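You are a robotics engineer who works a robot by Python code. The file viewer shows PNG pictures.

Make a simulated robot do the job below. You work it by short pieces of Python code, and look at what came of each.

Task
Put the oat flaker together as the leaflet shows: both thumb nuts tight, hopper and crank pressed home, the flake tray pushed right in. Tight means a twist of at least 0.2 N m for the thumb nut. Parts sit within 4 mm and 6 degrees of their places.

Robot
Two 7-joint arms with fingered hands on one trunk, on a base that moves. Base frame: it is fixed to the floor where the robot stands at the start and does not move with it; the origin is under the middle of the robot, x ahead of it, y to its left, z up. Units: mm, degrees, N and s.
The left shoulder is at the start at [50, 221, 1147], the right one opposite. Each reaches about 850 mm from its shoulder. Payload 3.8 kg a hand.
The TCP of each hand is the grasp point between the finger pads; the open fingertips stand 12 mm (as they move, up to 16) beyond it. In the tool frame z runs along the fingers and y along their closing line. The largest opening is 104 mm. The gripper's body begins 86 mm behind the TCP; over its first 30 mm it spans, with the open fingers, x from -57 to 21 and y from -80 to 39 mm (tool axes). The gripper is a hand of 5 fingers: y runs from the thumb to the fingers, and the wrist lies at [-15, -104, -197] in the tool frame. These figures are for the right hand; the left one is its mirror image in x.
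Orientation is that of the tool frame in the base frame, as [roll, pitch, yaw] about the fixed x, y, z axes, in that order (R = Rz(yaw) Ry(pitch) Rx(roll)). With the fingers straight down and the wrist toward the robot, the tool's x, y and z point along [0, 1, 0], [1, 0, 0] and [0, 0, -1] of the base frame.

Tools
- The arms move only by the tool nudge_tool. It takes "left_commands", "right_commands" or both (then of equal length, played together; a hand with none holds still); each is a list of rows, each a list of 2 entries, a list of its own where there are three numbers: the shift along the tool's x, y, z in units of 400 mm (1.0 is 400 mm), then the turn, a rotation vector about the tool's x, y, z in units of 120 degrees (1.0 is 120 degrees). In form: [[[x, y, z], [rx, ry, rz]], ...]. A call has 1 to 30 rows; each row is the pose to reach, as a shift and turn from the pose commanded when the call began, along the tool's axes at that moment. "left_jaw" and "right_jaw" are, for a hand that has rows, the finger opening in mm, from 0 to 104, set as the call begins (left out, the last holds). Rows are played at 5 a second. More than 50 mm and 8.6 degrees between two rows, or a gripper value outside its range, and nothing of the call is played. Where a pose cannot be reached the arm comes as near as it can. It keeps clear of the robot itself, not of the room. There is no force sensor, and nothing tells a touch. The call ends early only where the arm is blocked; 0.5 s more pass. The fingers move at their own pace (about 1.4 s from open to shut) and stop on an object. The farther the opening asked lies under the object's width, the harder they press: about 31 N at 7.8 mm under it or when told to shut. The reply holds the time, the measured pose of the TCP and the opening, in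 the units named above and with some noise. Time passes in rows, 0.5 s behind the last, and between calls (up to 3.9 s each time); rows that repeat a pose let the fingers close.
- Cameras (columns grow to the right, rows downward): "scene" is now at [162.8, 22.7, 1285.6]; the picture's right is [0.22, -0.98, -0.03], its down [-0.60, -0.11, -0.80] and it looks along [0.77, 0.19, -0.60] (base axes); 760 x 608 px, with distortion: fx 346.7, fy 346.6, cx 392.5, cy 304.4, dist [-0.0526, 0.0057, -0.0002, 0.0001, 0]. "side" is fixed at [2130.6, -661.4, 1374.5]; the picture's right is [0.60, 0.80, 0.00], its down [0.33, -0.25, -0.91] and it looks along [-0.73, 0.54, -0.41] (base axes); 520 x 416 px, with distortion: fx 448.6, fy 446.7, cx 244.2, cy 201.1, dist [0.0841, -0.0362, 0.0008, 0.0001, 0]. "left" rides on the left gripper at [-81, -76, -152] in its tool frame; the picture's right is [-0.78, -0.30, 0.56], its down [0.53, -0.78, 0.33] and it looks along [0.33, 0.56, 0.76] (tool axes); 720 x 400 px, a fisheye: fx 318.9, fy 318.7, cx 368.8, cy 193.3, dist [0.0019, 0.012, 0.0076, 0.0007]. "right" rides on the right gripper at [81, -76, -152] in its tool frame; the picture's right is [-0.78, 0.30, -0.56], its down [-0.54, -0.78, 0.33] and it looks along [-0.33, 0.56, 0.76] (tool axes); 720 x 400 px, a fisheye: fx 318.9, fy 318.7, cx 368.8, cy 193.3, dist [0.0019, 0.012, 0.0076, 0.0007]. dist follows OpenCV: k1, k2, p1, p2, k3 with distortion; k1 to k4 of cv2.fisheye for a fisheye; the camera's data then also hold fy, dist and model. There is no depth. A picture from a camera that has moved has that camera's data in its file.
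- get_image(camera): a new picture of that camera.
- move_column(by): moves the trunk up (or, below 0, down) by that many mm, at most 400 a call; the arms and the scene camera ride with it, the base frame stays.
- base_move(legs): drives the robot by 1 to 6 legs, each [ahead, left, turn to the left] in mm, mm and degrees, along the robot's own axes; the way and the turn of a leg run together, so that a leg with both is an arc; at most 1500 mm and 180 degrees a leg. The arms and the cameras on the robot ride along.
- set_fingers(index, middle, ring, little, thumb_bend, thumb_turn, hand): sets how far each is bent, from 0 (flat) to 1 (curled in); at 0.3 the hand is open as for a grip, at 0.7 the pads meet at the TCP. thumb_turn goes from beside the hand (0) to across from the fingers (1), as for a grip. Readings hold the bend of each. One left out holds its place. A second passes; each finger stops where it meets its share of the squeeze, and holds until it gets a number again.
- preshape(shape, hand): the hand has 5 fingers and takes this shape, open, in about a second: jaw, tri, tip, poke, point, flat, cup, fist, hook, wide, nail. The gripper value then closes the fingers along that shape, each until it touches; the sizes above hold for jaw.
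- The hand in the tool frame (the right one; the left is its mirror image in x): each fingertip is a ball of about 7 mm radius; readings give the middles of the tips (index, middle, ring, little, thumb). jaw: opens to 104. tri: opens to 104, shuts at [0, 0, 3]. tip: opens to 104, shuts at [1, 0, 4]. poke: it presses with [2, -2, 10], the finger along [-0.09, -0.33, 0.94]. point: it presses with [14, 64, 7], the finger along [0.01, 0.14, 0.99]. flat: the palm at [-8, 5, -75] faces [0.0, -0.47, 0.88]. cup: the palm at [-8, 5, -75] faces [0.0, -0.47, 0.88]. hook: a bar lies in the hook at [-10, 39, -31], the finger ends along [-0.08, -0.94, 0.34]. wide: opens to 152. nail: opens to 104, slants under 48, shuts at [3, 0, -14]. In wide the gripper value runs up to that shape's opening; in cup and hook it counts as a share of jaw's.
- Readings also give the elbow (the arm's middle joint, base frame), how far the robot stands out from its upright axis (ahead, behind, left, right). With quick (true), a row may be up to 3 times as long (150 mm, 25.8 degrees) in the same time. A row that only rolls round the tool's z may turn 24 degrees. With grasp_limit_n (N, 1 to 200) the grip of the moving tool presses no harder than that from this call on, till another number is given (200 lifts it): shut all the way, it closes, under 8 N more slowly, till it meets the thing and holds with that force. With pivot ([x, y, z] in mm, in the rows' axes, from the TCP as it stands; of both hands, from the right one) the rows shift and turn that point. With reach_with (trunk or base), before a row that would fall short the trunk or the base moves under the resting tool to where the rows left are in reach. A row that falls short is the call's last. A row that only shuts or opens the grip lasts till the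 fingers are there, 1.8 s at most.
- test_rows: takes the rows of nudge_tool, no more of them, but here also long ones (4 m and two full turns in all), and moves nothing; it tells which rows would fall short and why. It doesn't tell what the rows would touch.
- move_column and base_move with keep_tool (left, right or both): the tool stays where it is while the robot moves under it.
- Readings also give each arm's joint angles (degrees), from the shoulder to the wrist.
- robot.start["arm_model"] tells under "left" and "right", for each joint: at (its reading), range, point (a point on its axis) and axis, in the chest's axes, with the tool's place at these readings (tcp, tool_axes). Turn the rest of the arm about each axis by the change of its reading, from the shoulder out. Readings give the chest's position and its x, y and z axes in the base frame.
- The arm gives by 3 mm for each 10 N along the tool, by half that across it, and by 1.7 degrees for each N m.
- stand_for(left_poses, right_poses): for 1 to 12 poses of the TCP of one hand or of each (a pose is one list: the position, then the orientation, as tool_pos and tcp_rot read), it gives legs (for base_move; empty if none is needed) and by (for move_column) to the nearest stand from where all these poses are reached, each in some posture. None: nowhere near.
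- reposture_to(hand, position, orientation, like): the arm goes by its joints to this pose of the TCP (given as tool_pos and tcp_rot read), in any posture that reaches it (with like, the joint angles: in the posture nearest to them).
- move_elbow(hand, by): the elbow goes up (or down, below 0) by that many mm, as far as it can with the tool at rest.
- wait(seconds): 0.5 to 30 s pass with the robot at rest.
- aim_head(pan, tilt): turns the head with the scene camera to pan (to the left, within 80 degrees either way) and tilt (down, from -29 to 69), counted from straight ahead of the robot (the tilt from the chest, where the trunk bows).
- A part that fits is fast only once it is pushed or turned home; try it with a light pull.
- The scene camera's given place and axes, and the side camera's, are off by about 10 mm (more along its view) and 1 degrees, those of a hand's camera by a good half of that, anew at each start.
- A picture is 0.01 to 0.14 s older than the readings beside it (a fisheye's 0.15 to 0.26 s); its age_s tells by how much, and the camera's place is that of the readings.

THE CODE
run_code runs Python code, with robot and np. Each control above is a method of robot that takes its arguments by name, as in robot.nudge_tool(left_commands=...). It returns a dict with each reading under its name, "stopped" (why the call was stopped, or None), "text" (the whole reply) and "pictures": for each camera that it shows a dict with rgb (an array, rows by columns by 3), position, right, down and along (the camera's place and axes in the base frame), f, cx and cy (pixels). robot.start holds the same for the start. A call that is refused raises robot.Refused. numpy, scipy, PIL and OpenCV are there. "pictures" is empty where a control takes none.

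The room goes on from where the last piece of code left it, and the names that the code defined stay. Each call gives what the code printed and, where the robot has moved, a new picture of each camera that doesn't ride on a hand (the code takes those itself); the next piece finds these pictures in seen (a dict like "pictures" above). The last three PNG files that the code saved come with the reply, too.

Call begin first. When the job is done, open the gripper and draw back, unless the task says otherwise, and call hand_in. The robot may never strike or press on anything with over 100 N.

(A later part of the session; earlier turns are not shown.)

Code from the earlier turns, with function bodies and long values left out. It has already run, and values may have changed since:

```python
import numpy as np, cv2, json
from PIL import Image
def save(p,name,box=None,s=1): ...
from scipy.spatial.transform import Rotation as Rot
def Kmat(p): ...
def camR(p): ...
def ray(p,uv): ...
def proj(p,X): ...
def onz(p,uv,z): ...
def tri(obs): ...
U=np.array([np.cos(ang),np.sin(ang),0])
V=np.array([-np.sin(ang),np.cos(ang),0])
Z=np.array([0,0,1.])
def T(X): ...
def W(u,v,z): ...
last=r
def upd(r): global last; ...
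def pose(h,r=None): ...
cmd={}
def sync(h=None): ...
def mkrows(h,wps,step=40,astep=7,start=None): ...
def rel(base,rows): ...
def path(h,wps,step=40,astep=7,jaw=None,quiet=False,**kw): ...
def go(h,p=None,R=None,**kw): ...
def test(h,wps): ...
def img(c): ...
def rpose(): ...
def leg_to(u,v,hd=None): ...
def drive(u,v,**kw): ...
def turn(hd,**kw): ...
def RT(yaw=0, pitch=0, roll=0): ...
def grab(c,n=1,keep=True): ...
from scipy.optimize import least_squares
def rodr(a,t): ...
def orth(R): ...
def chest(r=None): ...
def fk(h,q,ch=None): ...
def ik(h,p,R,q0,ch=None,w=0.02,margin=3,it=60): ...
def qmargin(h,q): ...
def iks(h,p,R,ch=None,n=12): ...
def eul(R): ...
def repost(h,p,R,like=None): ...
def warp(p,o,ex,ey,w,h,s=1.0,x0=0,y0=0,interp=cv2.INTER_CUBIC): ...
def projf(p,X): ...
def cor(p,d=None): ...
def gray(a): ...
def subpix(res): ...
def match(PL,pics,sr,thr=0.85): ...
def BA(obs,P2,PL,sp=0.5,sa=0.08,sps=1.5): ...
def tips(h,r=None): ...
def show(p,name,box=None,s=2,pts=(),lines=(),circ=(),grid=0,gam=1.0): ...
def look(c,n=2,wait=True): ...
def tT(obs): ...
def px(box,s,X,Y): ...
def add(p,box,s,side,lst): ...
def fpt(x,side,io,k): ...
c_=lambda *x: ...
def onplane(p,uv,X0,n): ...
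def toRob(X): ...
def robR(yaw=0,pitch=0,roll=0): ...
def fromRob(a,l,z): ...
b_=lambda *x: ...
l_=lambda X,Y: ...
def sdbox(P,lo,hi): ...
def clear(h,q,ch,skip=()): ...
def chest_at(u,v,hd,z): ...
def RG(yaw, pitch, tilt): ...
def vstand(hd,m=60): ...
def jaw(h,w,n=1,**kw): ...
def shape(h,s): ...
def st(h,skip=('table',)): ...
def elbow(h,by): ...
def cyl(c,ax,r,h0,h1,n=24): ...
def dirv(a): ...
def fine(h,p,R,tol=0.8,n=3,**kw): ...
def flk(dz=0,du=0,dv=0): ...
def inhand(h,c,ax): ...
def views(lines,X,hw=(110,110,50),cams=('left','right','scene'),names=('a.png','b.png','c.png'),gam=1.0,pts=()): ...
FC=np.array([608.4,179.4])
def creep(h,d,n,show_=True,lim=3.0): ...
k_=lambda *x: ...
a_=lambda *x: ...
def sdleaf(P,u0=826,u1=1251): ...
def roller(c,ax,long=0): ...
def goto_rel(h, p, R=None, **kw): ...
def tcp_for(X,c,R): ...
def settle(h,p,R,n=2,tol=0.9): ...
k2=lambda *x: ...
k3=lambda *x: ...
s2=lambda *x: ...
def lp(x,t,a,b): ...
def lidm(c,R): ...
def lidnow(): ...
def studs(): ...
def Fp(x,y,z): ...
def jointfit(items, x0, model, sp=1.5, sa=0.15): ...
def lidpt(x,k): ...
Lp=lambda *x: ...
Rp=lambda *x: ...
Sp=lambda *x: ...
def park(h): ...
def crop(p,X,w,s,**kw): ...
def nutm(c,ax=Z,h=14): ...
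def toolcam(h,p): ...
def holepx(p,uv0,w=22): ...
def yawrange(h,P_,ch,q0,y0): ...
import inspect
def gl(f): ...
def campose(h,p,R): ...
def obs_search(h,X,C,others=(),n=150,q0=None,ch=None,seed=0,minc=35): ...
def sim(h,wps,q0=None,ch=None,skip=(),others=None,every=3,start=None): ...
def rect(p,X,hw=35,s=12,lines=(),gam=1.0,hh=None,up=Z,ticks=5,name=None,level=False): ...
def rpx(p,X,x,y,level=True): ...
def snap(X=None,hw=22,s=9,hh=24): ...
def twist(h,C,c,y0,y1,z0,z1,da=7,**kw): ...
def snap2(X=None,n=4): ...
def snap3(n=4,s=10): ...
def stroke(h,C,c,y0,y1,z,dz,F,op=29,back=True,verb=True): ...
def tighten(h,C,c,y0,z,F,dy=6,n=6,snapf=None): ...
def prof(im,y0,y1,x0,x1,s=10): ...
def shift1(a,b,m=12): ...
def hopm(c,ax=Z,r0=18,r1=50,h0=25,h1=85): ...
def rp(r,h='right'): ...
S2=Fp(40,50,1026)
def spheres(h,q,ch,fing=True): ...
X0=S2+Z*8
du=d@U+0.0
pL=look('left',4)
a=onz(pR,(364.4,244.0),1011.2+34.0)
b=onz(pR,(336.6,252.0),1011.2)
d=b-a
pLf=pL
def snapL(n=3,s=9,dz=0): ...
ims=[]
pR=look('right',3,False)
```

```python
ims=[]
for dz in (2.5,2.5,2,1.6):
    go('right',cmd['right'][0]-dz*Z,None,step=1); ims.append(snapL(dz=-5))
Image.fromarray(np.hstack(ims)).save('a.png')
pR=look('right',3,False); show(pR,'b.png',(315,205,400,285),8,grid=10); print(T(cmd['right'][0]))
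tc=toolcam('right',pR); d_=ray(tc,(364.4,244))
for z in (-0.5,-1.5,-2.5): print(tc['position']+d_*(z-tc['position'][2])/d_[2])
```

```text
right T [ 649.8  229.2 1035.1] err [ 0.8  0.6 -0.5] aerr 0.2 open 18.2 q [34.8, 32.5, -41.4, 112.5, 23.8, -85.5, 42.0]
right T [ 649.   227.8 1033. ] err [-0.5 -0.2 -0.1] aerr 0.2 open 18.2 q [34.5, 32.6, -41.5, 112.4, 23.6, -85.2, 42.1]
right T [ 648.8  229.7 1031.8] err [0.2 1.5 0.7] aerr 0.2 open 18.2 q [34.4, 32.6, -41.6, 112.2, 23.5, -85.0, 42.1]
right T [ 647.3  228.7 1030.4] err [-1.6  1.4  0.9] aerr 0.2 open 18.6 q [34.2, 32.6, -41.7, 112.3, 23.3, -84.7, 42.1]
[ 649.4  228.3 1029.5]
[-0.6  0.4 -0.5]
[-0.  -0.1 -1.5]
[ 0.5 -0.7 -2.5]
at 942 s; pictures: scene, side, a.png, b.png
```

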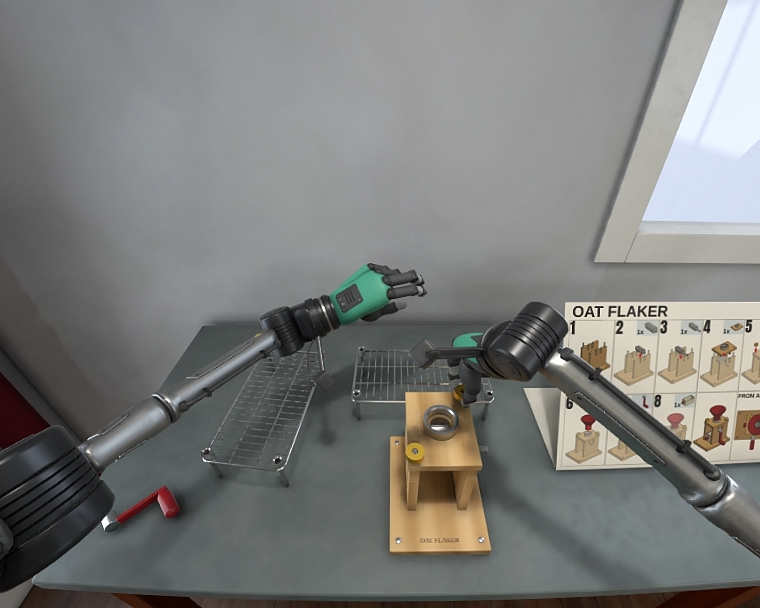

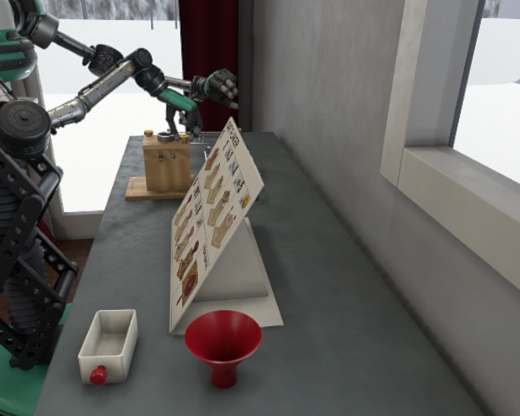

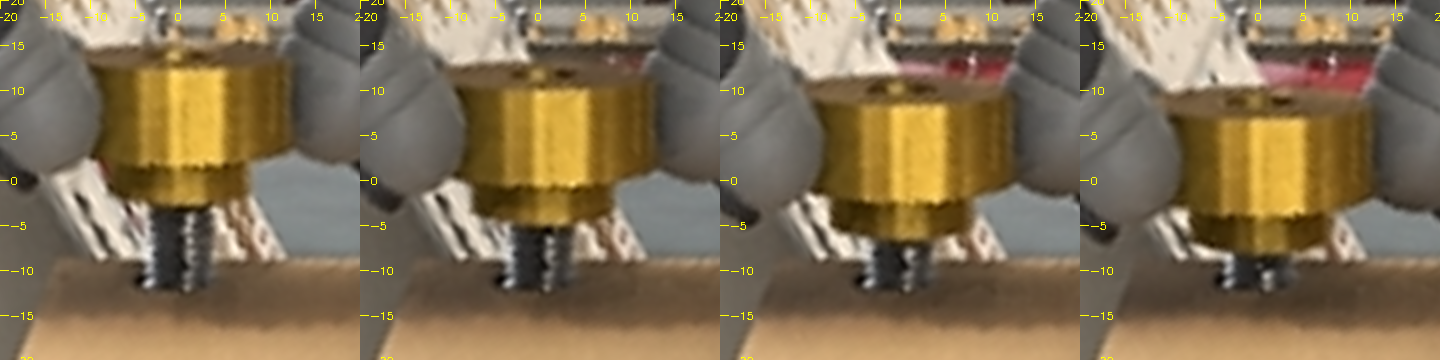

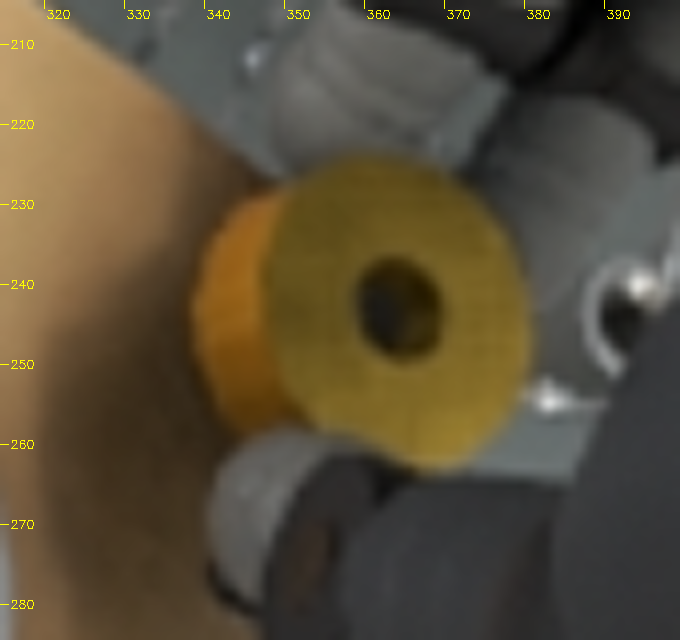

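```python
c2=np.array([0,-0.3,0]); CN2=cmd['right'][0]+cmd['right'][1]@c2
twist('right',CN2,c2,5,5,1028.2,1028.2,quiet=True)
twist('right',CN2,c2,5,-20,1028.2,1028.2,da=4)
jaw('right',29,3); ims=[snapL(dz=-5)]
def stroke2(h,C,c,y0,y1,z,dz,F,snapf,verb=True):
    twist(h,C,c,y1,y0,z,z,quiet=True)
    if last['stopped']: return
    jaw(h,0,6,grasp_limit_n=F); a=(last[h+'_opening'],np.array(last[h+'_fingertips'])[[0,1,4]].tolist())
    twist(h,C,c,y0,y1,z,z-dz,quiet=True); stp=last['stopped']
    p,R=pose(h); b=(last[h+'_opening'],np.array(last[h+'_fingertips'])[[0,1,4]].tolist())
    if verb: print('grip',a[0],'end',b,'err',(p-cmd[h][0]).round(1),stp)
    jaw(h,29,3); return snapf()
zN=1029.0
for k in range(5):
    ims.append(stroke2('right',CN2,c2,95,-20,zN,0.5,8,lambda:snapL(dz=-5))); zN-=0.4
    if last['stopped']: break
Image.fromarray(np.vstack([np.hstack(ims[:3]),np.hstack(ims[3:])])).save('a.png'); print(zN,last['right_joint angles']); st('right',('flaker','table'))
```

```text
right T [ 647.9  227.7 1029.6] err [-1.6  0.2  1.4] aerr 0.4 open 18.9 q [35.5, 24.8, -44.5, 109.5, 8.8, -99.7, 63.4]
grip 18.5 end (18.6, [[9.1, 16.9, 4.2], [-9.4, 15.1, 3.4], [-0.1, -17.1, 2.3]]) err [-1.1  0.7 -1.5] None
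grip 19.6 end (19.0, [[9.0, 15.2, 4.1], [-7.6, 17.6, 4.3], [-0.2, -15.5, 2.2]]) err [-2.1  1.9  0.2] None
grip 17.2 end (18.3, [[8.9, 16.5, 4.0], [-8.9, 16.0, 3.5], [1.0, -16.9, 2.8]]) err [-1.7  1.9  0. ] None
grip 16.8 end (17.1, [[9.0, 15.7, 4.4], [-8.2, 16.4, 4.1], [-1.1, -16.4, 3.5]]) err [-2.8  2.6  0.8] None
grip 20.8 end (19.2, [[8.0, 14.8, 3.6], [-9.1, 15.3, 3.2], [0.3, -17.3, 3.3]]) err [-0.4  1.5 -0.1] None
1026.9999999999995 [40.5, 29.1, -50.6, 109.1, 14.2, -98.1, 68.7]
  clear (117, 'rack1', 'palm') elbow [ 882.6  -65.2 1133.2] qm 16.900000000000006
at 1006 s; pictures: scene, side, a.png
```

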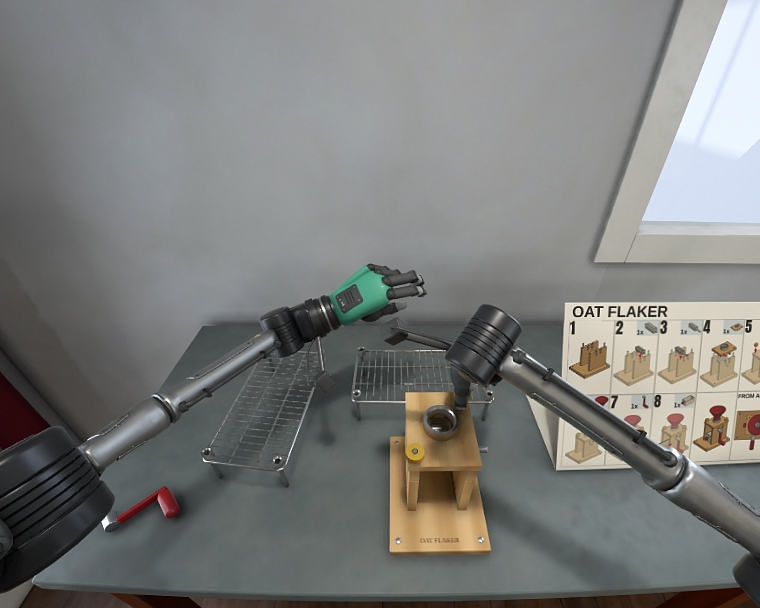

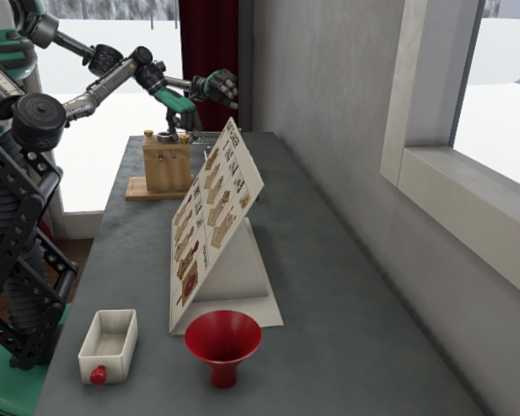

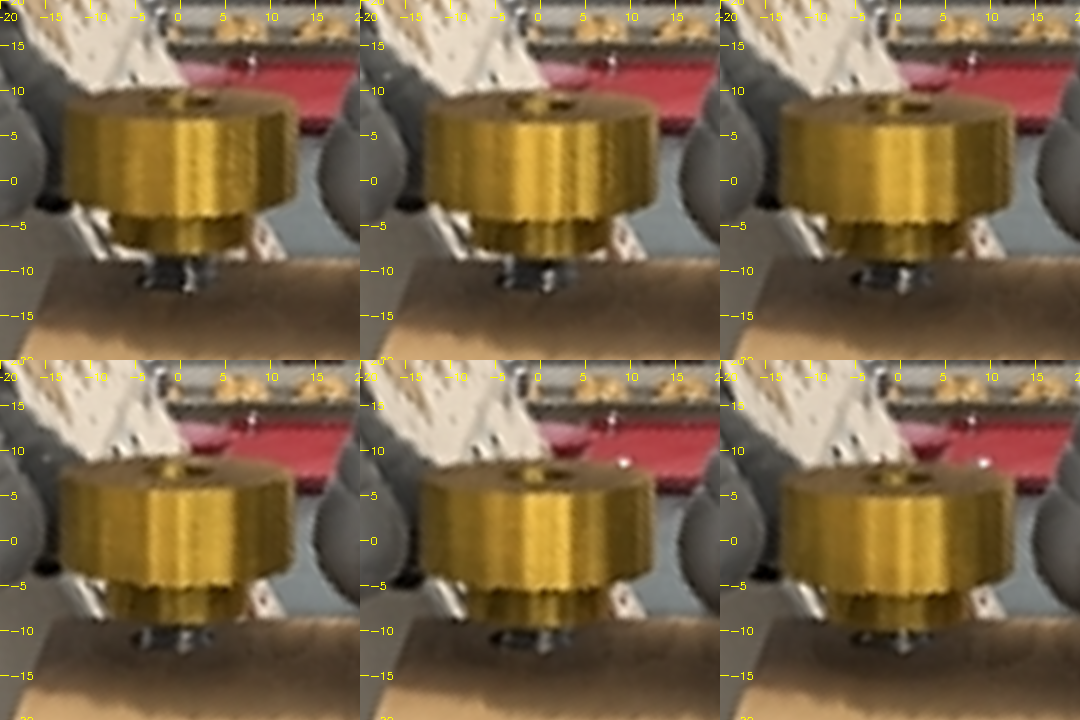

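```python
ims=[]
for k in range(6):
    ims.append(stroke2('right',CN2,c2,95,-20,zN,0.4,8,lambda:snapL(dz=-5))); zN-=0.33
    if last['stopped']: break
Image.fromarray(np.vstack([np.hstack(ims[:3]),np.hstack(ims[3:])])).save('a.png'); print(zN,last['right_joint angles']); st('right',('flaker','table'))
pR=look('right',3,False); show(pR,'b.png',(315,205,400,285),8,grid=10)
```

```text
grip 19.2 end (17.3, [[9.0, 15.5, 5.1], [-8.1, 17.6, 4.5], [-0.3, -17.5, 3.2]]) err [-0.8  3.8  0.9] None
grip 15.8 end (15.9, [[9.6, 13.5, 3.9], [-9.1, 16.0, 3.6], [1.8, -17.3, 2.9]]) err [-1.6  2.1 -1.6] None
grip 17.4 end (17.1, [[10.1, 14.5, 3.8], [-8.9, 16.2, 2.4], [1.7, -16.8, 3.4]]) err [-2.2  0.9  1. ] None
grip 17.9 end (17.2, [[9.3, 14.4, 2.9], [-8.6, 16.1, 3.3], [0.6, -17.9, 2.4]]) err [-1.4  2.6  0.1] None
grip 19.7 end (20.0, [[9.7, 15.5, 4.3], [-8.6, 15.7, 3.4], [1.4, -18.1, 3.4]]) err [-1.   1.1 -0.5] None
grip 17.6 end (18.2, [[8.7, 13.8, 3.5], [-8.8, 16.4, 3.9], [1.1, -16.9, 2.8]]) err [-2.7  2.9 -0. ] None
1025.02 [47.3, 33.2, -58.9, 109.0, 20.1, -96.2, 75.2]
  clear (115, 'rack1', 'palm') elbow [ 901.2  -48.4 1159.3] qm 18.799999999999997
at 1078 s; pictures: scene, side, a.png, b.png
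```

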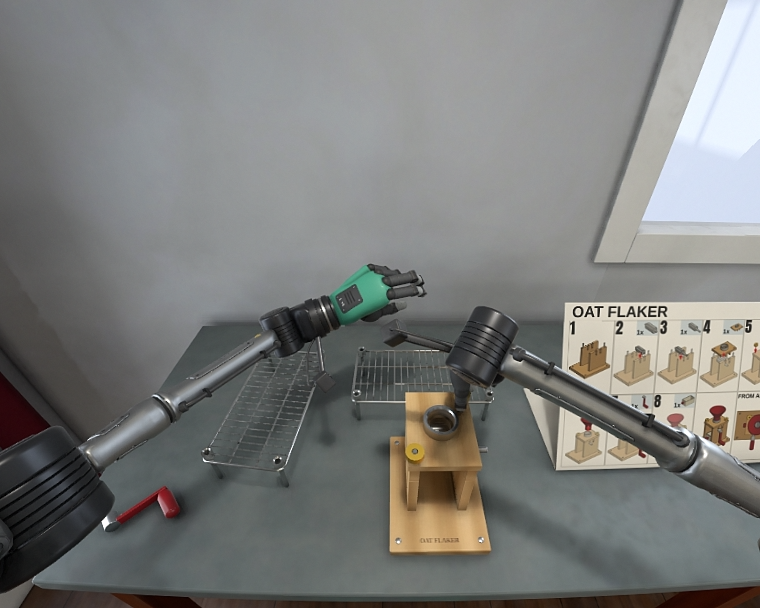

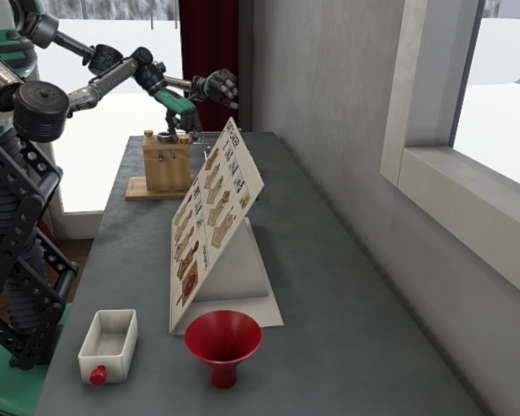

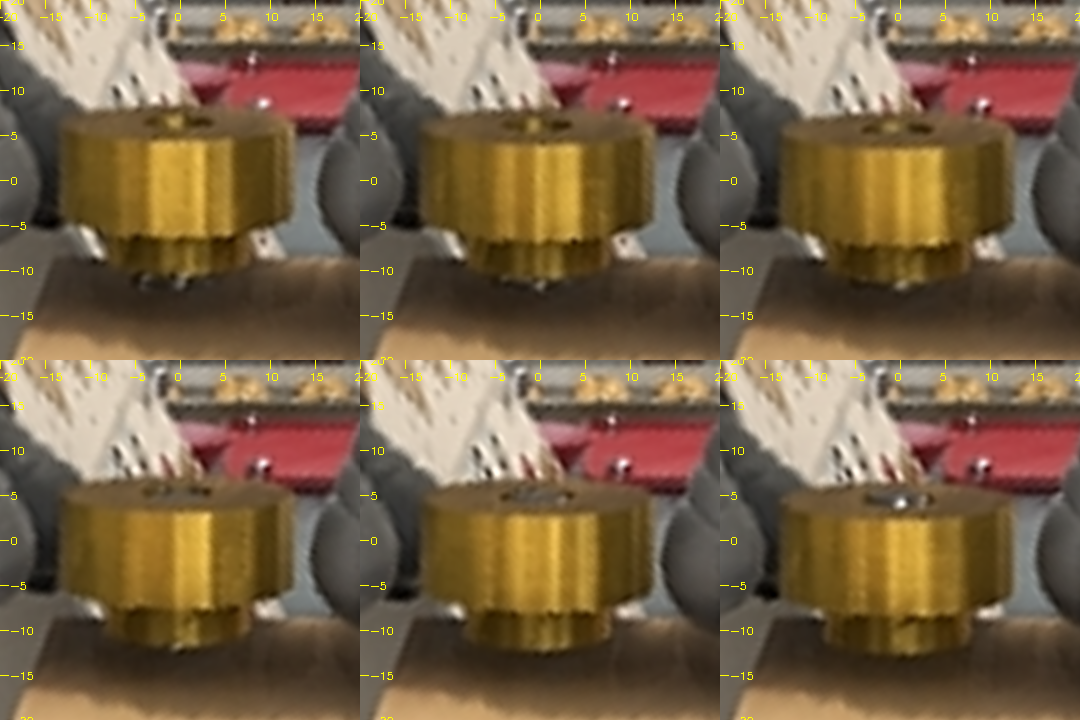

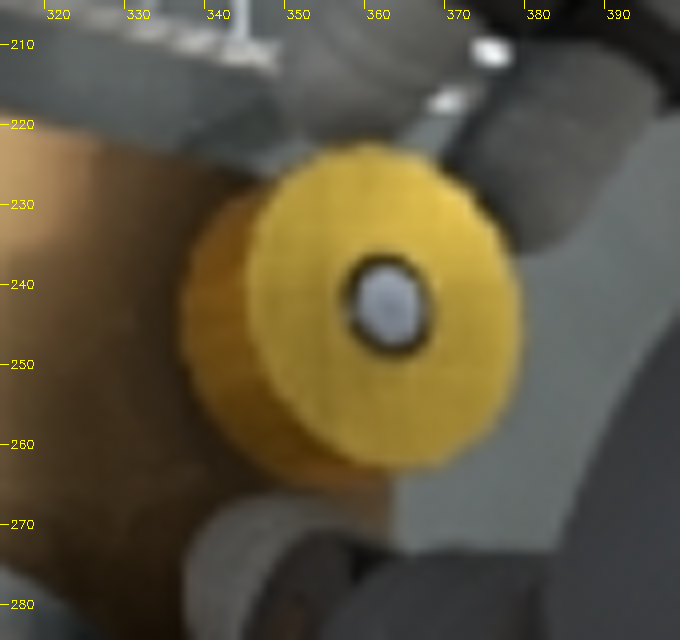

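```python
zN=1025.0
def stroke3(h,C,c,y0,y1,z,F,snapf,chunk=20,lim=5,yv=-20):
    twist(h,C,c,yv,y0,z,z,quiet=True)
    jaw(h,0,10,grasp_limit_n=F); t0=np.array(last[h+'_fingertips'])[[0,1,4]]; y=y0; e0=pose(h)[0]-cmd[h][0]; log=[]
    while y>y1+0.1:
        yn=max(y1,y-chunk); twist(h,C,c,y,yn,z,z,da=5,quiet=True); y=yn
        t=np.array(last[h+'_fingertips'])[[0,1,4]]; e=pose(h)[0]-cmd[h][0]-e0
        log.append((y,(t-t0)[:,:2].round().astype(int).ravel().tolist(),round(float(np.linalg.norm(e[:2])),1)))
        if last['stopped'] or np.abs(t-t0)[:,:2].max()>lim or np.linalg.norm(e[:2])>5: break
    print(F,t0[:,:2].ravel().tolist(),log)
    jaw(h,29,4); twist(h,C,c,y,yv,z,z,quiet=True); return snapf()
ims=[snapL(dz=-5)]
for k in range(3):
    ims.append(stroke3('right',CN2,c2,95,-20,zN,3,lambda:snapL(dz=-5)))
Image.fromarray(np.hstack(ims)).save('a.png')
```

```text
3 [8.9, 16.5, -9.1, 16.1, -0.6, -18.0] [(75, [0, 0, 0, 0, 0, -1], 0.3), (55, [0, 0, 1, -1, 1, 0], 2.3), (35, [0, 0, 1, -1, 0, -1], 2.3), (15, [0, 0, 1, -1, 1, -1], 1.4), (-5, [0, -1, 1, -1, 1, -1], 1.3), (-20, [0, -1, 1, -1, 1, 0], 1.5)]
3 [9.2, 15.8, -8.0, 17.6, 0.3, -18.1] [(75, [0, 0, 0, 0, -1, 1], 2.1), (55, [0, 1, 0, 0, -1, 2], 2.2), (35, [0, 1, 0, -2, 1, 1], 1.8), (15, [0, 1, 0, -2, -1, 0], 1.7), (-5, [0, 1, 0, -3, -1, 0], 3.3), (-20, [0, 1, 0, -3, -1, 0], 2.8)]
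3 [9.2, 15.3, -8.7, 16.9, -0.7, -16.7] [(75, [0, 1, 0, 1, 0, 0], 1.3), (55, [0, 1, 0, -1, 0, 0], 2.1), (35, [0, 0, 0, -1, -1, 0], 2.3), (15, [0, 0, 0, 0, 2, -2], 2.0), (-5, [0, 0, 0, -2, 0, -1], 3.4), (-20, [0, 0, 0, -1, -4, 0], 3.6)]
at 1127 s; pictures: scene, side, a.png
```

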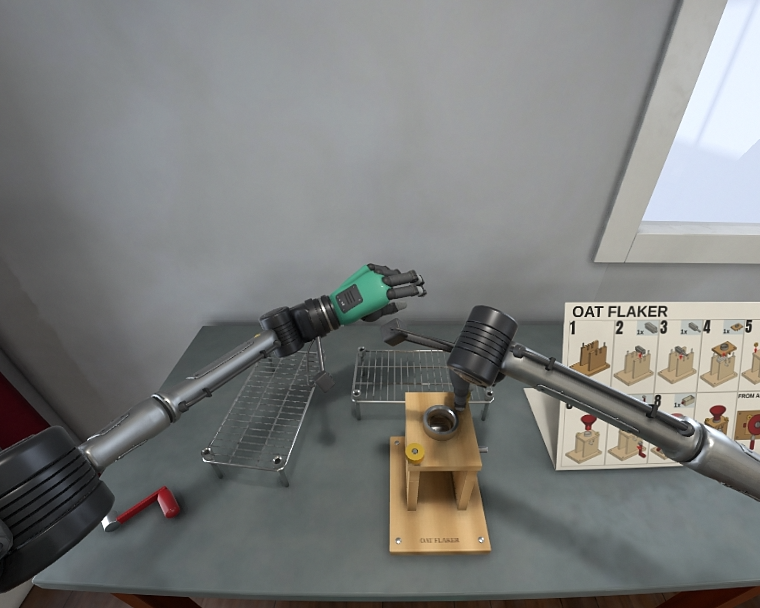

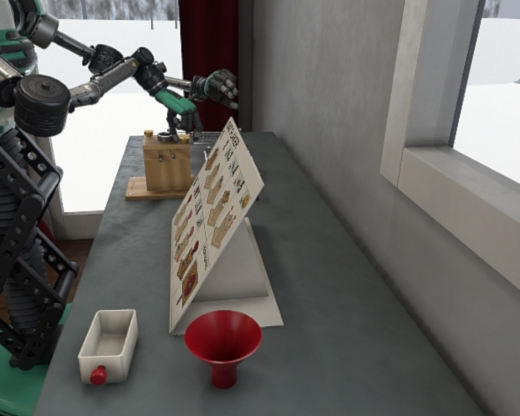

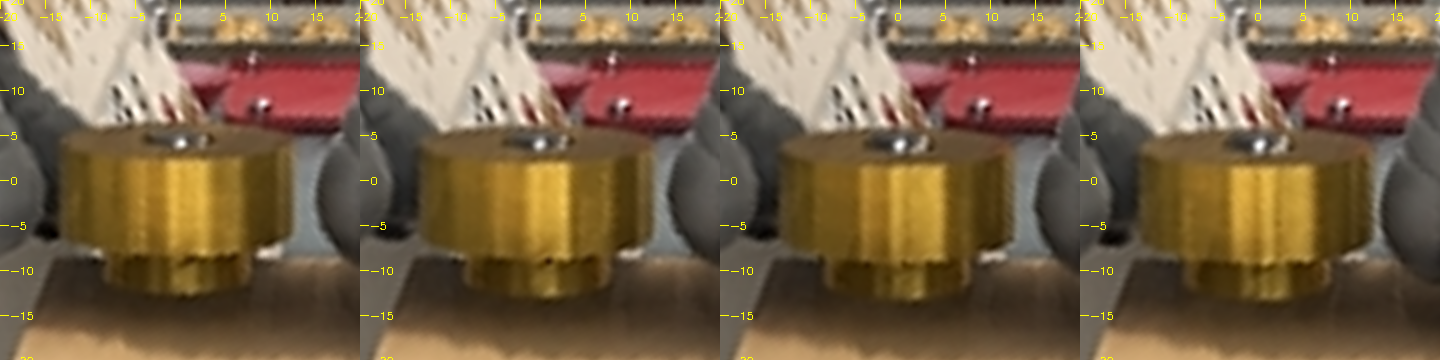

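```python
sn=lambda:snapL(4,10,dz=-5)
ims=[sn()]
for F in (3,3,6,6,10):
    ims.append(stroke3('right',CN2,c2,10,-20,zN,F,sn,chunk=10,lim=6))
Image.fromarray(np.vstack([np.hstack(ims[:3]),np.hstack(ims[3:])])).save('a.png')
def prof2(im,y0,y1,x0,x1,s=10): return im[int((20-y1)*s):int((20-y0)*s),int((x0+20)*s):int((x1+20)*s)].astype(float).mean((0,2))
for a,b in zip(ims,ims[1:]): print('face',shift1(prof2(a,-7,1,-9,9),prof2(b,-7,1,-9,9),25),'stud',shift1(prof2(a,3,5,-6,6),prof2(b,3,5,-6,6)))
seq=list(ims)
```

```text
3 [9.7, 16.8, -8.6, 15.0, -0.3, -18.3] [(0, [-1, -2, -1, -1, 0, 0], 0.2), (-10, [-1, -2, -1, -1, -1, -1], 1.1), (-20, [-1, -2, 0, 0, -3, -1], 1.2)]
3 [8.1, 16.4, -8.8, 16.2, 0.0, -18.6] [(0, [0, 0, 0, 0, -1, 1], 0.9), (-10, [1, -1, 1, -2, -1, 1], 1.5), (-20, [1, -1, 1, -2, -2, 1], 1.7)]
6 [8.7, 15.0, -8.3, 15.0, -0.1, -18.7] [(0, [0, 0, 0, 0, -1, 1], 0.4), (-10, [0, 0, -1, 0, -1, 2], 1.5), (-20, [0, 0, 0, 0, -1, 0], 2.1)]
6 [8.8, 17.8, -9.2, 15.1, 0.1, -18.4] [(0, [-1, -1, 0, 0, -1, 0], 1.8), (-10, [0, -1, 0, -1, -2, 1], 1.9), (-20, [0, -1, 0, -1, -3, 1], 2.4)]
10 [9.0, 14.7, -8.9, 13.6, 0.4, -18.0] [(0, [0, 0, 0, 0, -2, 2], 1.2), (-10, [0, 0, 0, 0, -2, 2], 0.9), (-20, [0, 0, 0, 0, -2, 2], 1.4)]
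face (np.float64(-0.05), np.float64(0.99)) stud (np.float64(0.03), np.float64(0.99))
face (np.float64(-0.09), np.float64(1.0)) stud (np.float64(-0.01), np.float64(1.0))
face (np.float64(-0.69), np.float64(0.96)) stud (np.float64(-0.01), np.float64(1.0))
face (np.float64(-0.08), np.float64(1.0)) stud (np.float64(0.0), np.float64(1.0))
face (np.float64(-0.87), np.float64(0.93)) stud (np.float64(-0.0), np.float64(0.99))
at 1174 s; pictures: scene, side, a.png
```

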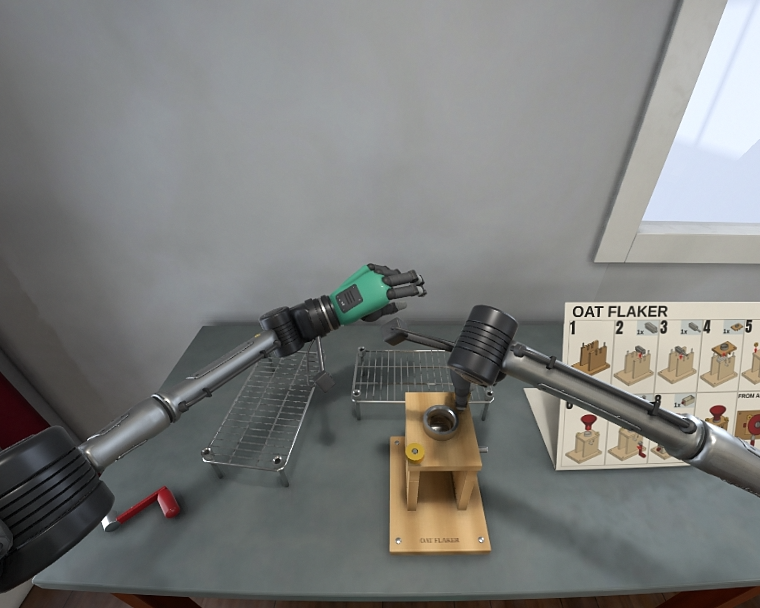

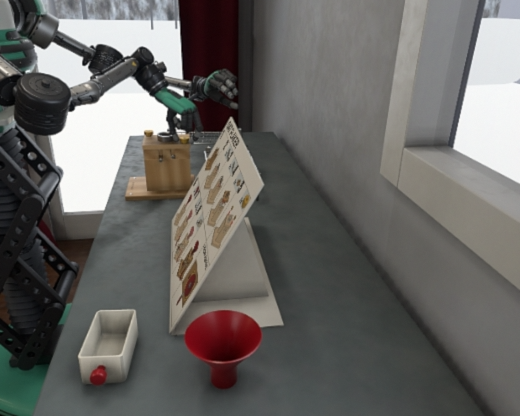

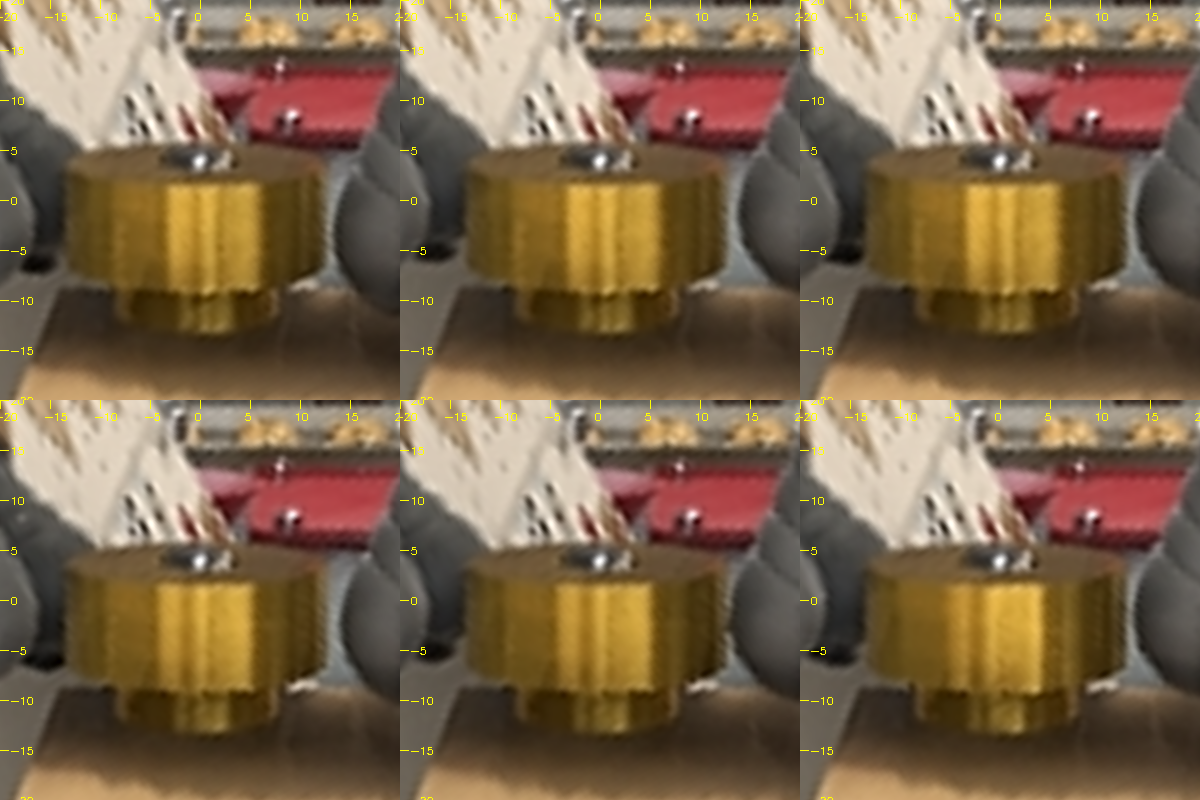

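```python
ims=[seq[-1]]
for F in (14,14,20,20,200,200,200):
    ims.append(stroke3('right',CN2,c2,10,-20,zN,F,sn,chunk=10,lim=6))
Image.fromarray(np.vstack([np.hstack(ims[:4]),np.hstack(ims[4:])])).save('a.png')
for a,b in zip(ims,ims[1:]): print('face',shift1(prof2(a,-7,1,-9,9),prof2(b,-7,1,-9,9),25),'stud',shift1(prof2(a,3,5,-6,6),prof2(b,3,5,-6,6)))
seq+=ims[1:]
```

```text
14 [9.7, 14.9, -9.2, 14.2, -0.1, -18.2] [(0, [0, 0, 0, 0, -2, 0], 0.4), (-10, [-1, 1, 0, -3, -1, 1], 2.4), (-20, [0, 0, 0, -3, -3, 2], 1.5)]
14 [8.8, 18.6, -9.0, 13.5, 1.2, -16.3] [(0, [0, -2, 0, 0, -3, -1], 1.0), (-10, [0, -2, 0, 0, -5, 1], 0.2), (-20, [-1, -2, 0, -2, -5, 1], 1.8)]
20 [8.1, 17.1, -8.8, 11.7, 0.4, -17.5] [(0, [0, 0, 0, 0, -2, 0], 0.3), (-10, [0, -2, 0, -1, -2, 1], 1.0), (-20, [0, -2, 0, -1, -5, 1], 0.9)]
20 [9.0, 16.3, -8.6, 9.9, -2.9, -15.2] [(0, [-1, 0, 0, -1, 0, 0], 2.2), (-10, [-1, 0, -2, -5, 0, 2], 3.8), (-20, [-1, 0, -1, -5, 0, 2], 4.3)]
200 [6.9, 17.7, -10.1, 1.9, -0.5, -10.9] [(0, [0, -1, 1, -3, -1, 0], 0.4), (-10, [0, -1, 1, -3, -2, 0], 2.2), (-20, [0, -1, 1, -3, -3, 1], 2.8)]
200 [11.3, 14.7, -9.5, 1.0, -5.0, -9.1] [(0, [-3, -8, 1, 8, -3, 16], 6.6)]
200 [8.1, 16.8, -6.1, 11.7, 0.5, -16.1] [(0, [0, -1, -6, -4, -3, 1], 2.7), (-10, [0, -1, -3, -6, -9, 13], 3.5)]
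face (np.float64(-0.13), np.float64(0.99)) stud (np.float64(-0.03), np.float64(0.99))
face (np.float64(-0.02), np.float64(1.0)) stud (np.float64(0.03), np.float64(0.99))
face (np.float64(-0.1), np.float64(1.0)) stud (np.float64(0.01), np.float64(1.0))
face (np.float64(-1.51), np.float64(0.9)) stud (np.float64(0.01), np.float64(1.0))
face (np.float64(-0.05), np.float64(0.99)) stud (np.float64(0.04), np.float64(0.99))
face (np.float64(-0.81), np.float64(0.64)) stud (np.float64(-0.05), np.float64(0.98))
face (np.float64(0.97), np.float64(0.67)) stud (np.float64(-0.05), np.float64(0.98))
at 1240 s; pictures: scene, side, a.png
```

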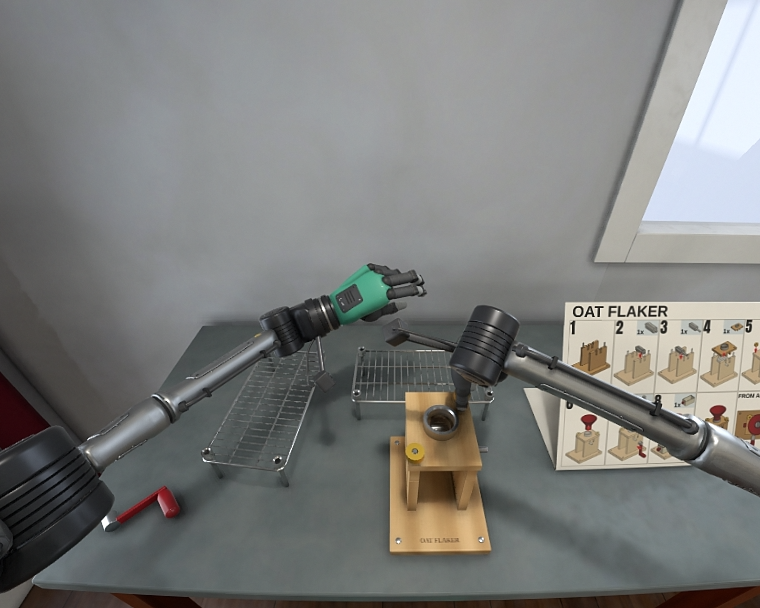

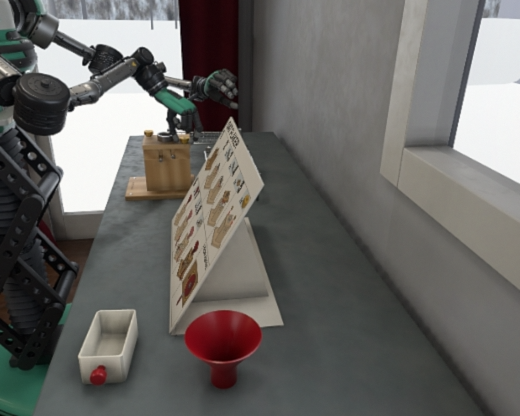

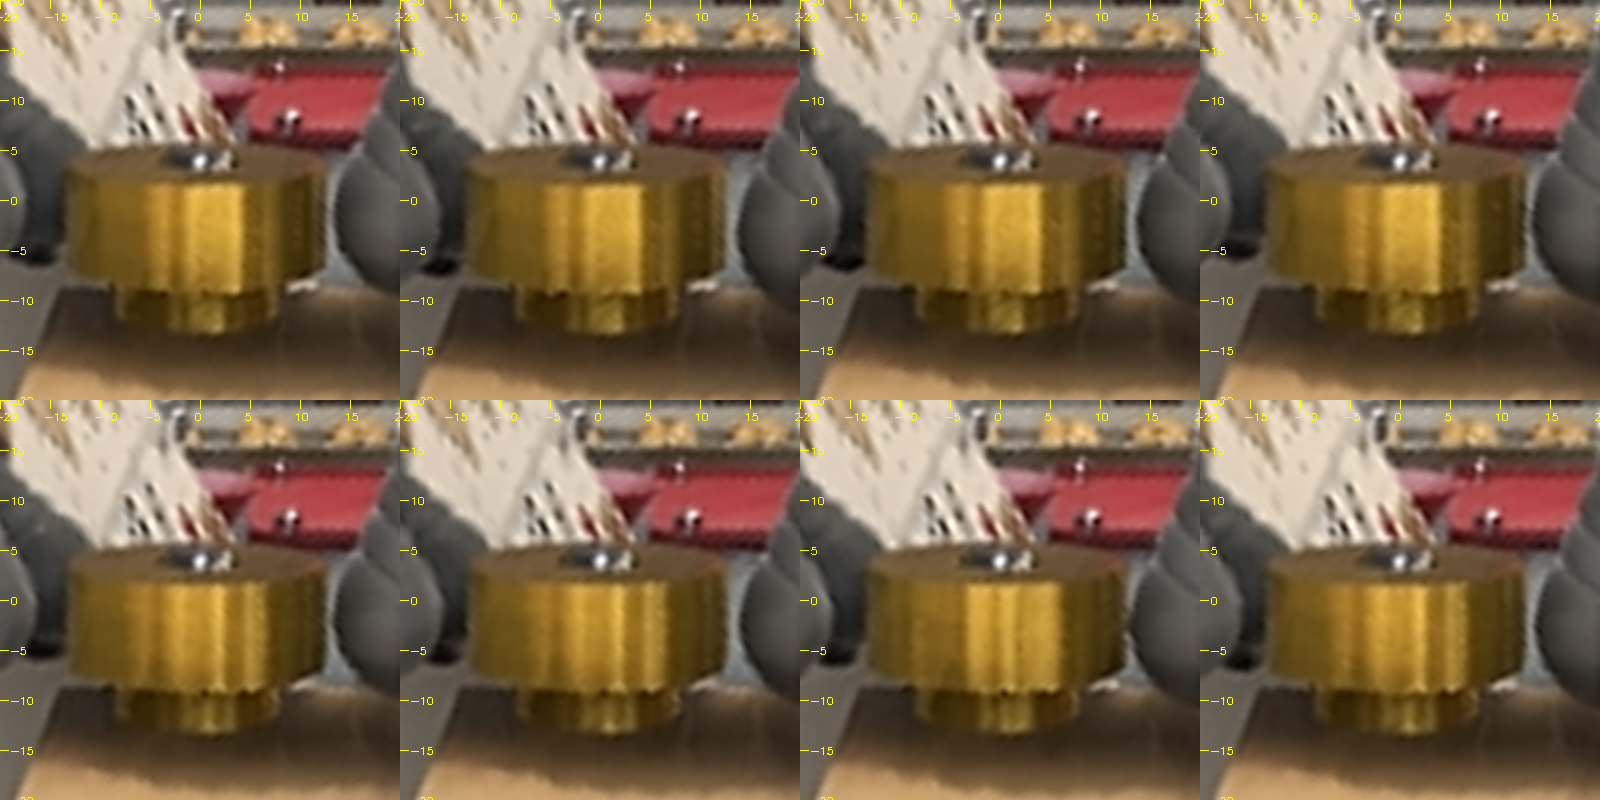

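```python
def depthpts(p,uv):
    d=np.array([ray(p,u) for u in uv]); o=T(p['position']); dT=np.stack([d@U,d@V,d[:,2]],1); t=np.full(len(d),3000.)
    def plane(n,c,cond):
        nonlocal t
        n=np.array(n,float); tt=(c-o@n)/(dT@n+1e-12); X=o+dT*tt[:,None]; ok=(tt>20)&cond(X)&(tt<t); t=np.where(ok,tt,t)
    plane([0,0,1],0,lambda X:X[:,0]>-1e5); plane([0,1,0],625,lambda X:X[:,0]>-1e5)
    plane([0,0,1],860,lambda X:(X[:,0]>15)&(X[:,1]>5))
    plane([0,0,1],876,lambda X:(X[:,0]>535)&(X[:,0]<683)&(X[:,1]>60)&(X[:,1]<254))
    plane([0,0,1],1011,lambda X:(abs(X[:,0]-FC[0])<52)&(abs(X[:,1]-FC[1])<66))
    plane([0,0,1],1025,lambda X:np.hypot(X[:,0]-FC[0],X[:,1]-FC[1])<27)
    for sg in (-1,1):
        plane([1,0,0],FC[0]+48*sg,lambda X:(abs(X[:,1]-FC[1])<63)&(X[:,2]<1011)&(X[:,2]>860))
        plane([0,1,0],FC[1]+63*sg,lambda X:(abs(X[:,0]-FC[0])<48)&(X[:,2]<1011)&(X[:,2]>860))
    plane([0,0,1],942,lambda X:((X[:,0]>450)&(X[:,0]<740)&(X[:,1]>280)&(X[:,1]<441))|((X[:,0]>215)&(X[:,0]<400)&(X[:,1]>145)&(X[:,1]<442)))
    n=np.array([0,-0.8757,0.4829]); plane(n,n@[0,193,861],lambda X:(X[:,0]>826)&(X[:,0]<1251)&(X[:,2]>860)&(X[:,2]<1132))
    return p['position']+d*t[:,None]
def handmask(h):
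    m=np.zeros((400,720),np.uint8); cv2.circle(m,(369,193),335,255,-1)
    poly=np.array([[325,400],[320,210],[355,165],[450,125],[490,130],[600,225],[720,225],[720,400]])
    if h=='left': poly=poly*[-1,1]+[729,0]
    cv2.fillPoly(m,[poly.astype(np.int32)],0); m[:8]=0; m[-8:]=0; return m
def motion(h,pa,pb,verb=True):
    ga,gb=[cv2.GaussianBlur(cv2.cvtColor(p['rgb'],cv2.COLOR_RGB2GRAY),(0,0),0.8) for p in (pa,pb)]
    f=cv2.goodFeaturesToTrack(ga,400,0.004,7,mask=handmask(h),blockSize=7)
    g,s_,e_=cv2.calcOpticalFlowPyrLK(ga,gb,f,None,winSize=(15,15),maxLevel=2)
    f2,s2,_=cv2.calcOpticalFlowPyrLK(gb,ga,g,None,winSize=(15,15),maxLevel=2)
    ok=(s_[:,0]==1)&(s2[:,0]==1)&(np.linalg.norm(f2-f,axis=2)[:,0]<0.15); f=f[ok,0];g=g[ok,0]
    X=depthpts(pa,f); p0,Rr=pose(h)
    def fun(x):
        Rm=Rot.from_rotvec(Rr@np.radians(x[3:])).as_matrix(); Y=(X-p0-Rr@x[:3])@Rm+p0
        return (projf(pa,Y)-g).ravel()
    s=least_squares(fun,np.zeros(6),loss='cauchy',f_scale=0.15)
    r=np.linalg.norm(s.fun.reshape(-1,2),axis=1)
    if verb: print('  move of hand (tool axes) mm',s.x[:3].round(2).tolist(),'deg',s.x[3:].round(3).tolist(),'n',len(f),'med res %.2f'%np.median(r))
    motion.f=f; motion.r=r
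    return s.x
A_=look('right',4); B_=look('right',4); motion('right',A_,B_)
twist('right',CN2,c2,-20,-19,zN,zN,quiet=True); C_=look('right',4); motion('right',A_,C_)
twist('right',CN2,c2,-19,-20,zN,zN,quiet=True); C_=look('right',4); motion('right',A_,C_)
im=show(A_,None,None,2)
for u,r in zip(motion.f,motion.r): cv2.circle(im,(int(u[0]*2),int(u[1]*2)),3,(0,255,0) if r<0.3 else (255,0,0),1)
Image.fromarray(im).save('a.png')
```

```text
move of hand (tool axes) mm [-0.03, 0.1, -0.11] deg [0.028, -0.009, 0.001] n 203 med res 0.31
  move of hand (tool axes) mm [0.11, 0.54, -0.36] deg [0.034, -0.019, -0.489] n 207 med res 0.27
  move of hand (tool axes) mm [0.15, 0.68, 0.09] deg [0.058, -0.004, 0.264] n 192 med res 0.32
at 1244 s; pictures: scene, side, a.png
```

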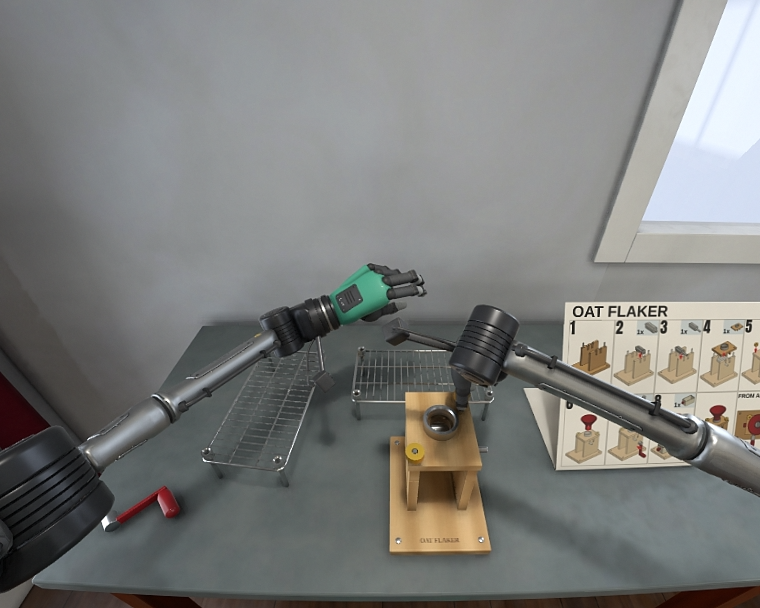

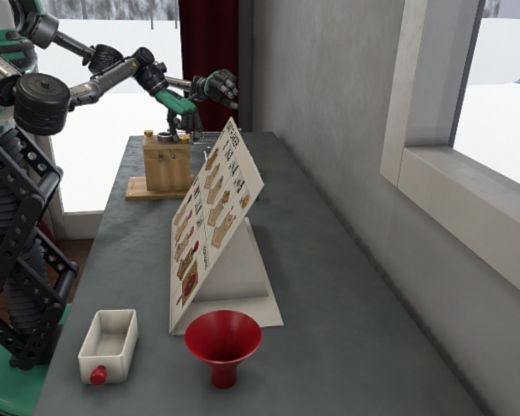

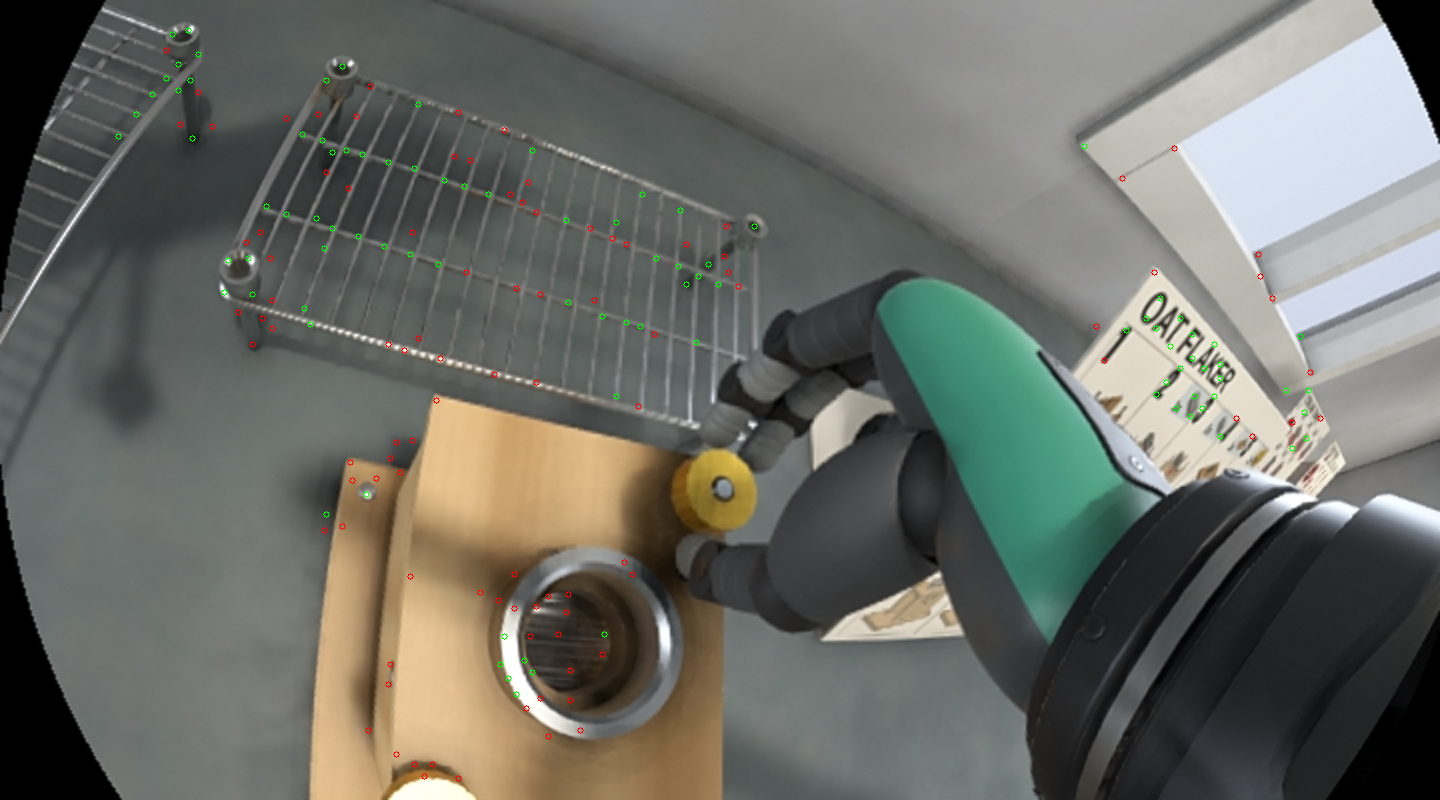

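```python
src=inspect.getsource(motion).replace("return (projf(pa,Y)-g).ravel()","return (projf(pa,Y)-f0-(g-f)).ravel()").replace("p0,Rr=pose(h)","p0,Rr=pose(h); f0=projf(pa,X)")
exec(src)
motion('right',A_,B_)
def torque(h,C,c,y0,dy,z,F,yv,op=29,snapf=None):
    twist(h,C,c,yv,y0,z,z,quiet=True)
    jaw(h,0,9,grasp_limit_n=F); t0=np.array(last[h+'_fingertips'])[[0,1,4],:2]
    twist(h,C,c,y0,y0-dy,z,z,da=4,quiet=True); t1=np.array(last[h+'_fingertips'])[[0,1,4],:2]
    pb=look(h,3); jaw(h,op,5); pa=look(h,3)
    x=motion(h,pa,pb,False); Fl=-x[:2]/0.15   # force of the hand on the nut, tool axes
    tq=-x[5]/1.7; r_=-x[:2]*1e-3; 
    print('F',F,'tips',t0.round().ravel().tolist(),'->',t1.round().ravel().tolist(),'give',x[:3].round(1).tolist(),x[3:].round(2).tolist(),'torque %.2f'%tq,'res %.2f'%np.median(motion.r))
    twist(h,C,c,y0-dy,yv,z,z,quiet=True)
    if snapf: return snapf()
ims=[sn()]
for F,dy in ((3,30),(6,30),(10,30),(14,30),(14,50)):
    ims.append(torque('right',CN2,c2,-15+dy,dy,zN,F,-20,snapf=sn))
Image.fromarray(np.vstack([np.hstack(ims[:3]),np.hstack(ims[3:])])).save('a.png')
for a,b in zip(ims,ims[1:]): print('face',shift1(prof2(a,-7,1,-9,9),prof2(b,-7,1,-9,9),25))
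seq+=ims[1:]
```

```text
move of hand (tool axes) mm [-0.02, 0.1, -0.11] deg [0.027, -0.009, 0.001] n 203 med res 0.31
F 3 tips [9.0, 17.0, -9.0, 15.0, 0.0, -19.0] -> [9.0, 17.0, -9.0, 13.0, -2.0, -19.0] give [-0.6, -1.1, -0.2] [-0.01, 0.0, 0.08] torque -0.05 res 0.19
F 6 tips [9.0, 17.0, -9.0, 15.0, -0.0, -17.0] -> [9.0, 17.0, -9.0, 11.0, -1.0, -17.0] give [-1.6, -0.9, -0.2] [-0.0, -0.06, 0.13] torque -0.07 res 0.28
F 10 tips [9.0, 15.0, -9.0, 13.0, -0.0, -19.0] -> [10.0, 14.0, -9.0, 14.0, -2.0, -16.0] give [1.6, -1.1, -0.2] [-0.03, 0.12, -0.22] torque 0.13 res 0.24
F 14 tips [9.0, 18.0, -9.0, 14.0, -0.0, -16.0] -> [9.0, 15.0, -9.0, 13.0, -4.0, -15.0] give [-3.4, -1.2, 0.5] [-0.14, -0.45, -0.03] torque 0.02 res 0.34
F 14 tips [9.0, 17.0, -9.0, 14.0, 1.0, -17.0] -> [10.0, 16.0, -8.0, 10.0, -3.0, -15.0] give [-5.1, 0.2, 0.7] [-0.19, -0.11, 0.18] torque -0.11 res 0.31
face (np.float64(0.0), np.float64(1.0))
face (np.float64(-0.09), np.float64(1.0))
face (np.float64(-1.02), np.float64(0.94))
face (np.float64(-1.61), np.float64(0.8))
face (np.float64(-0.58), np.float64(0.97))
at 1296 s; pictures: scene, side, a.png
```

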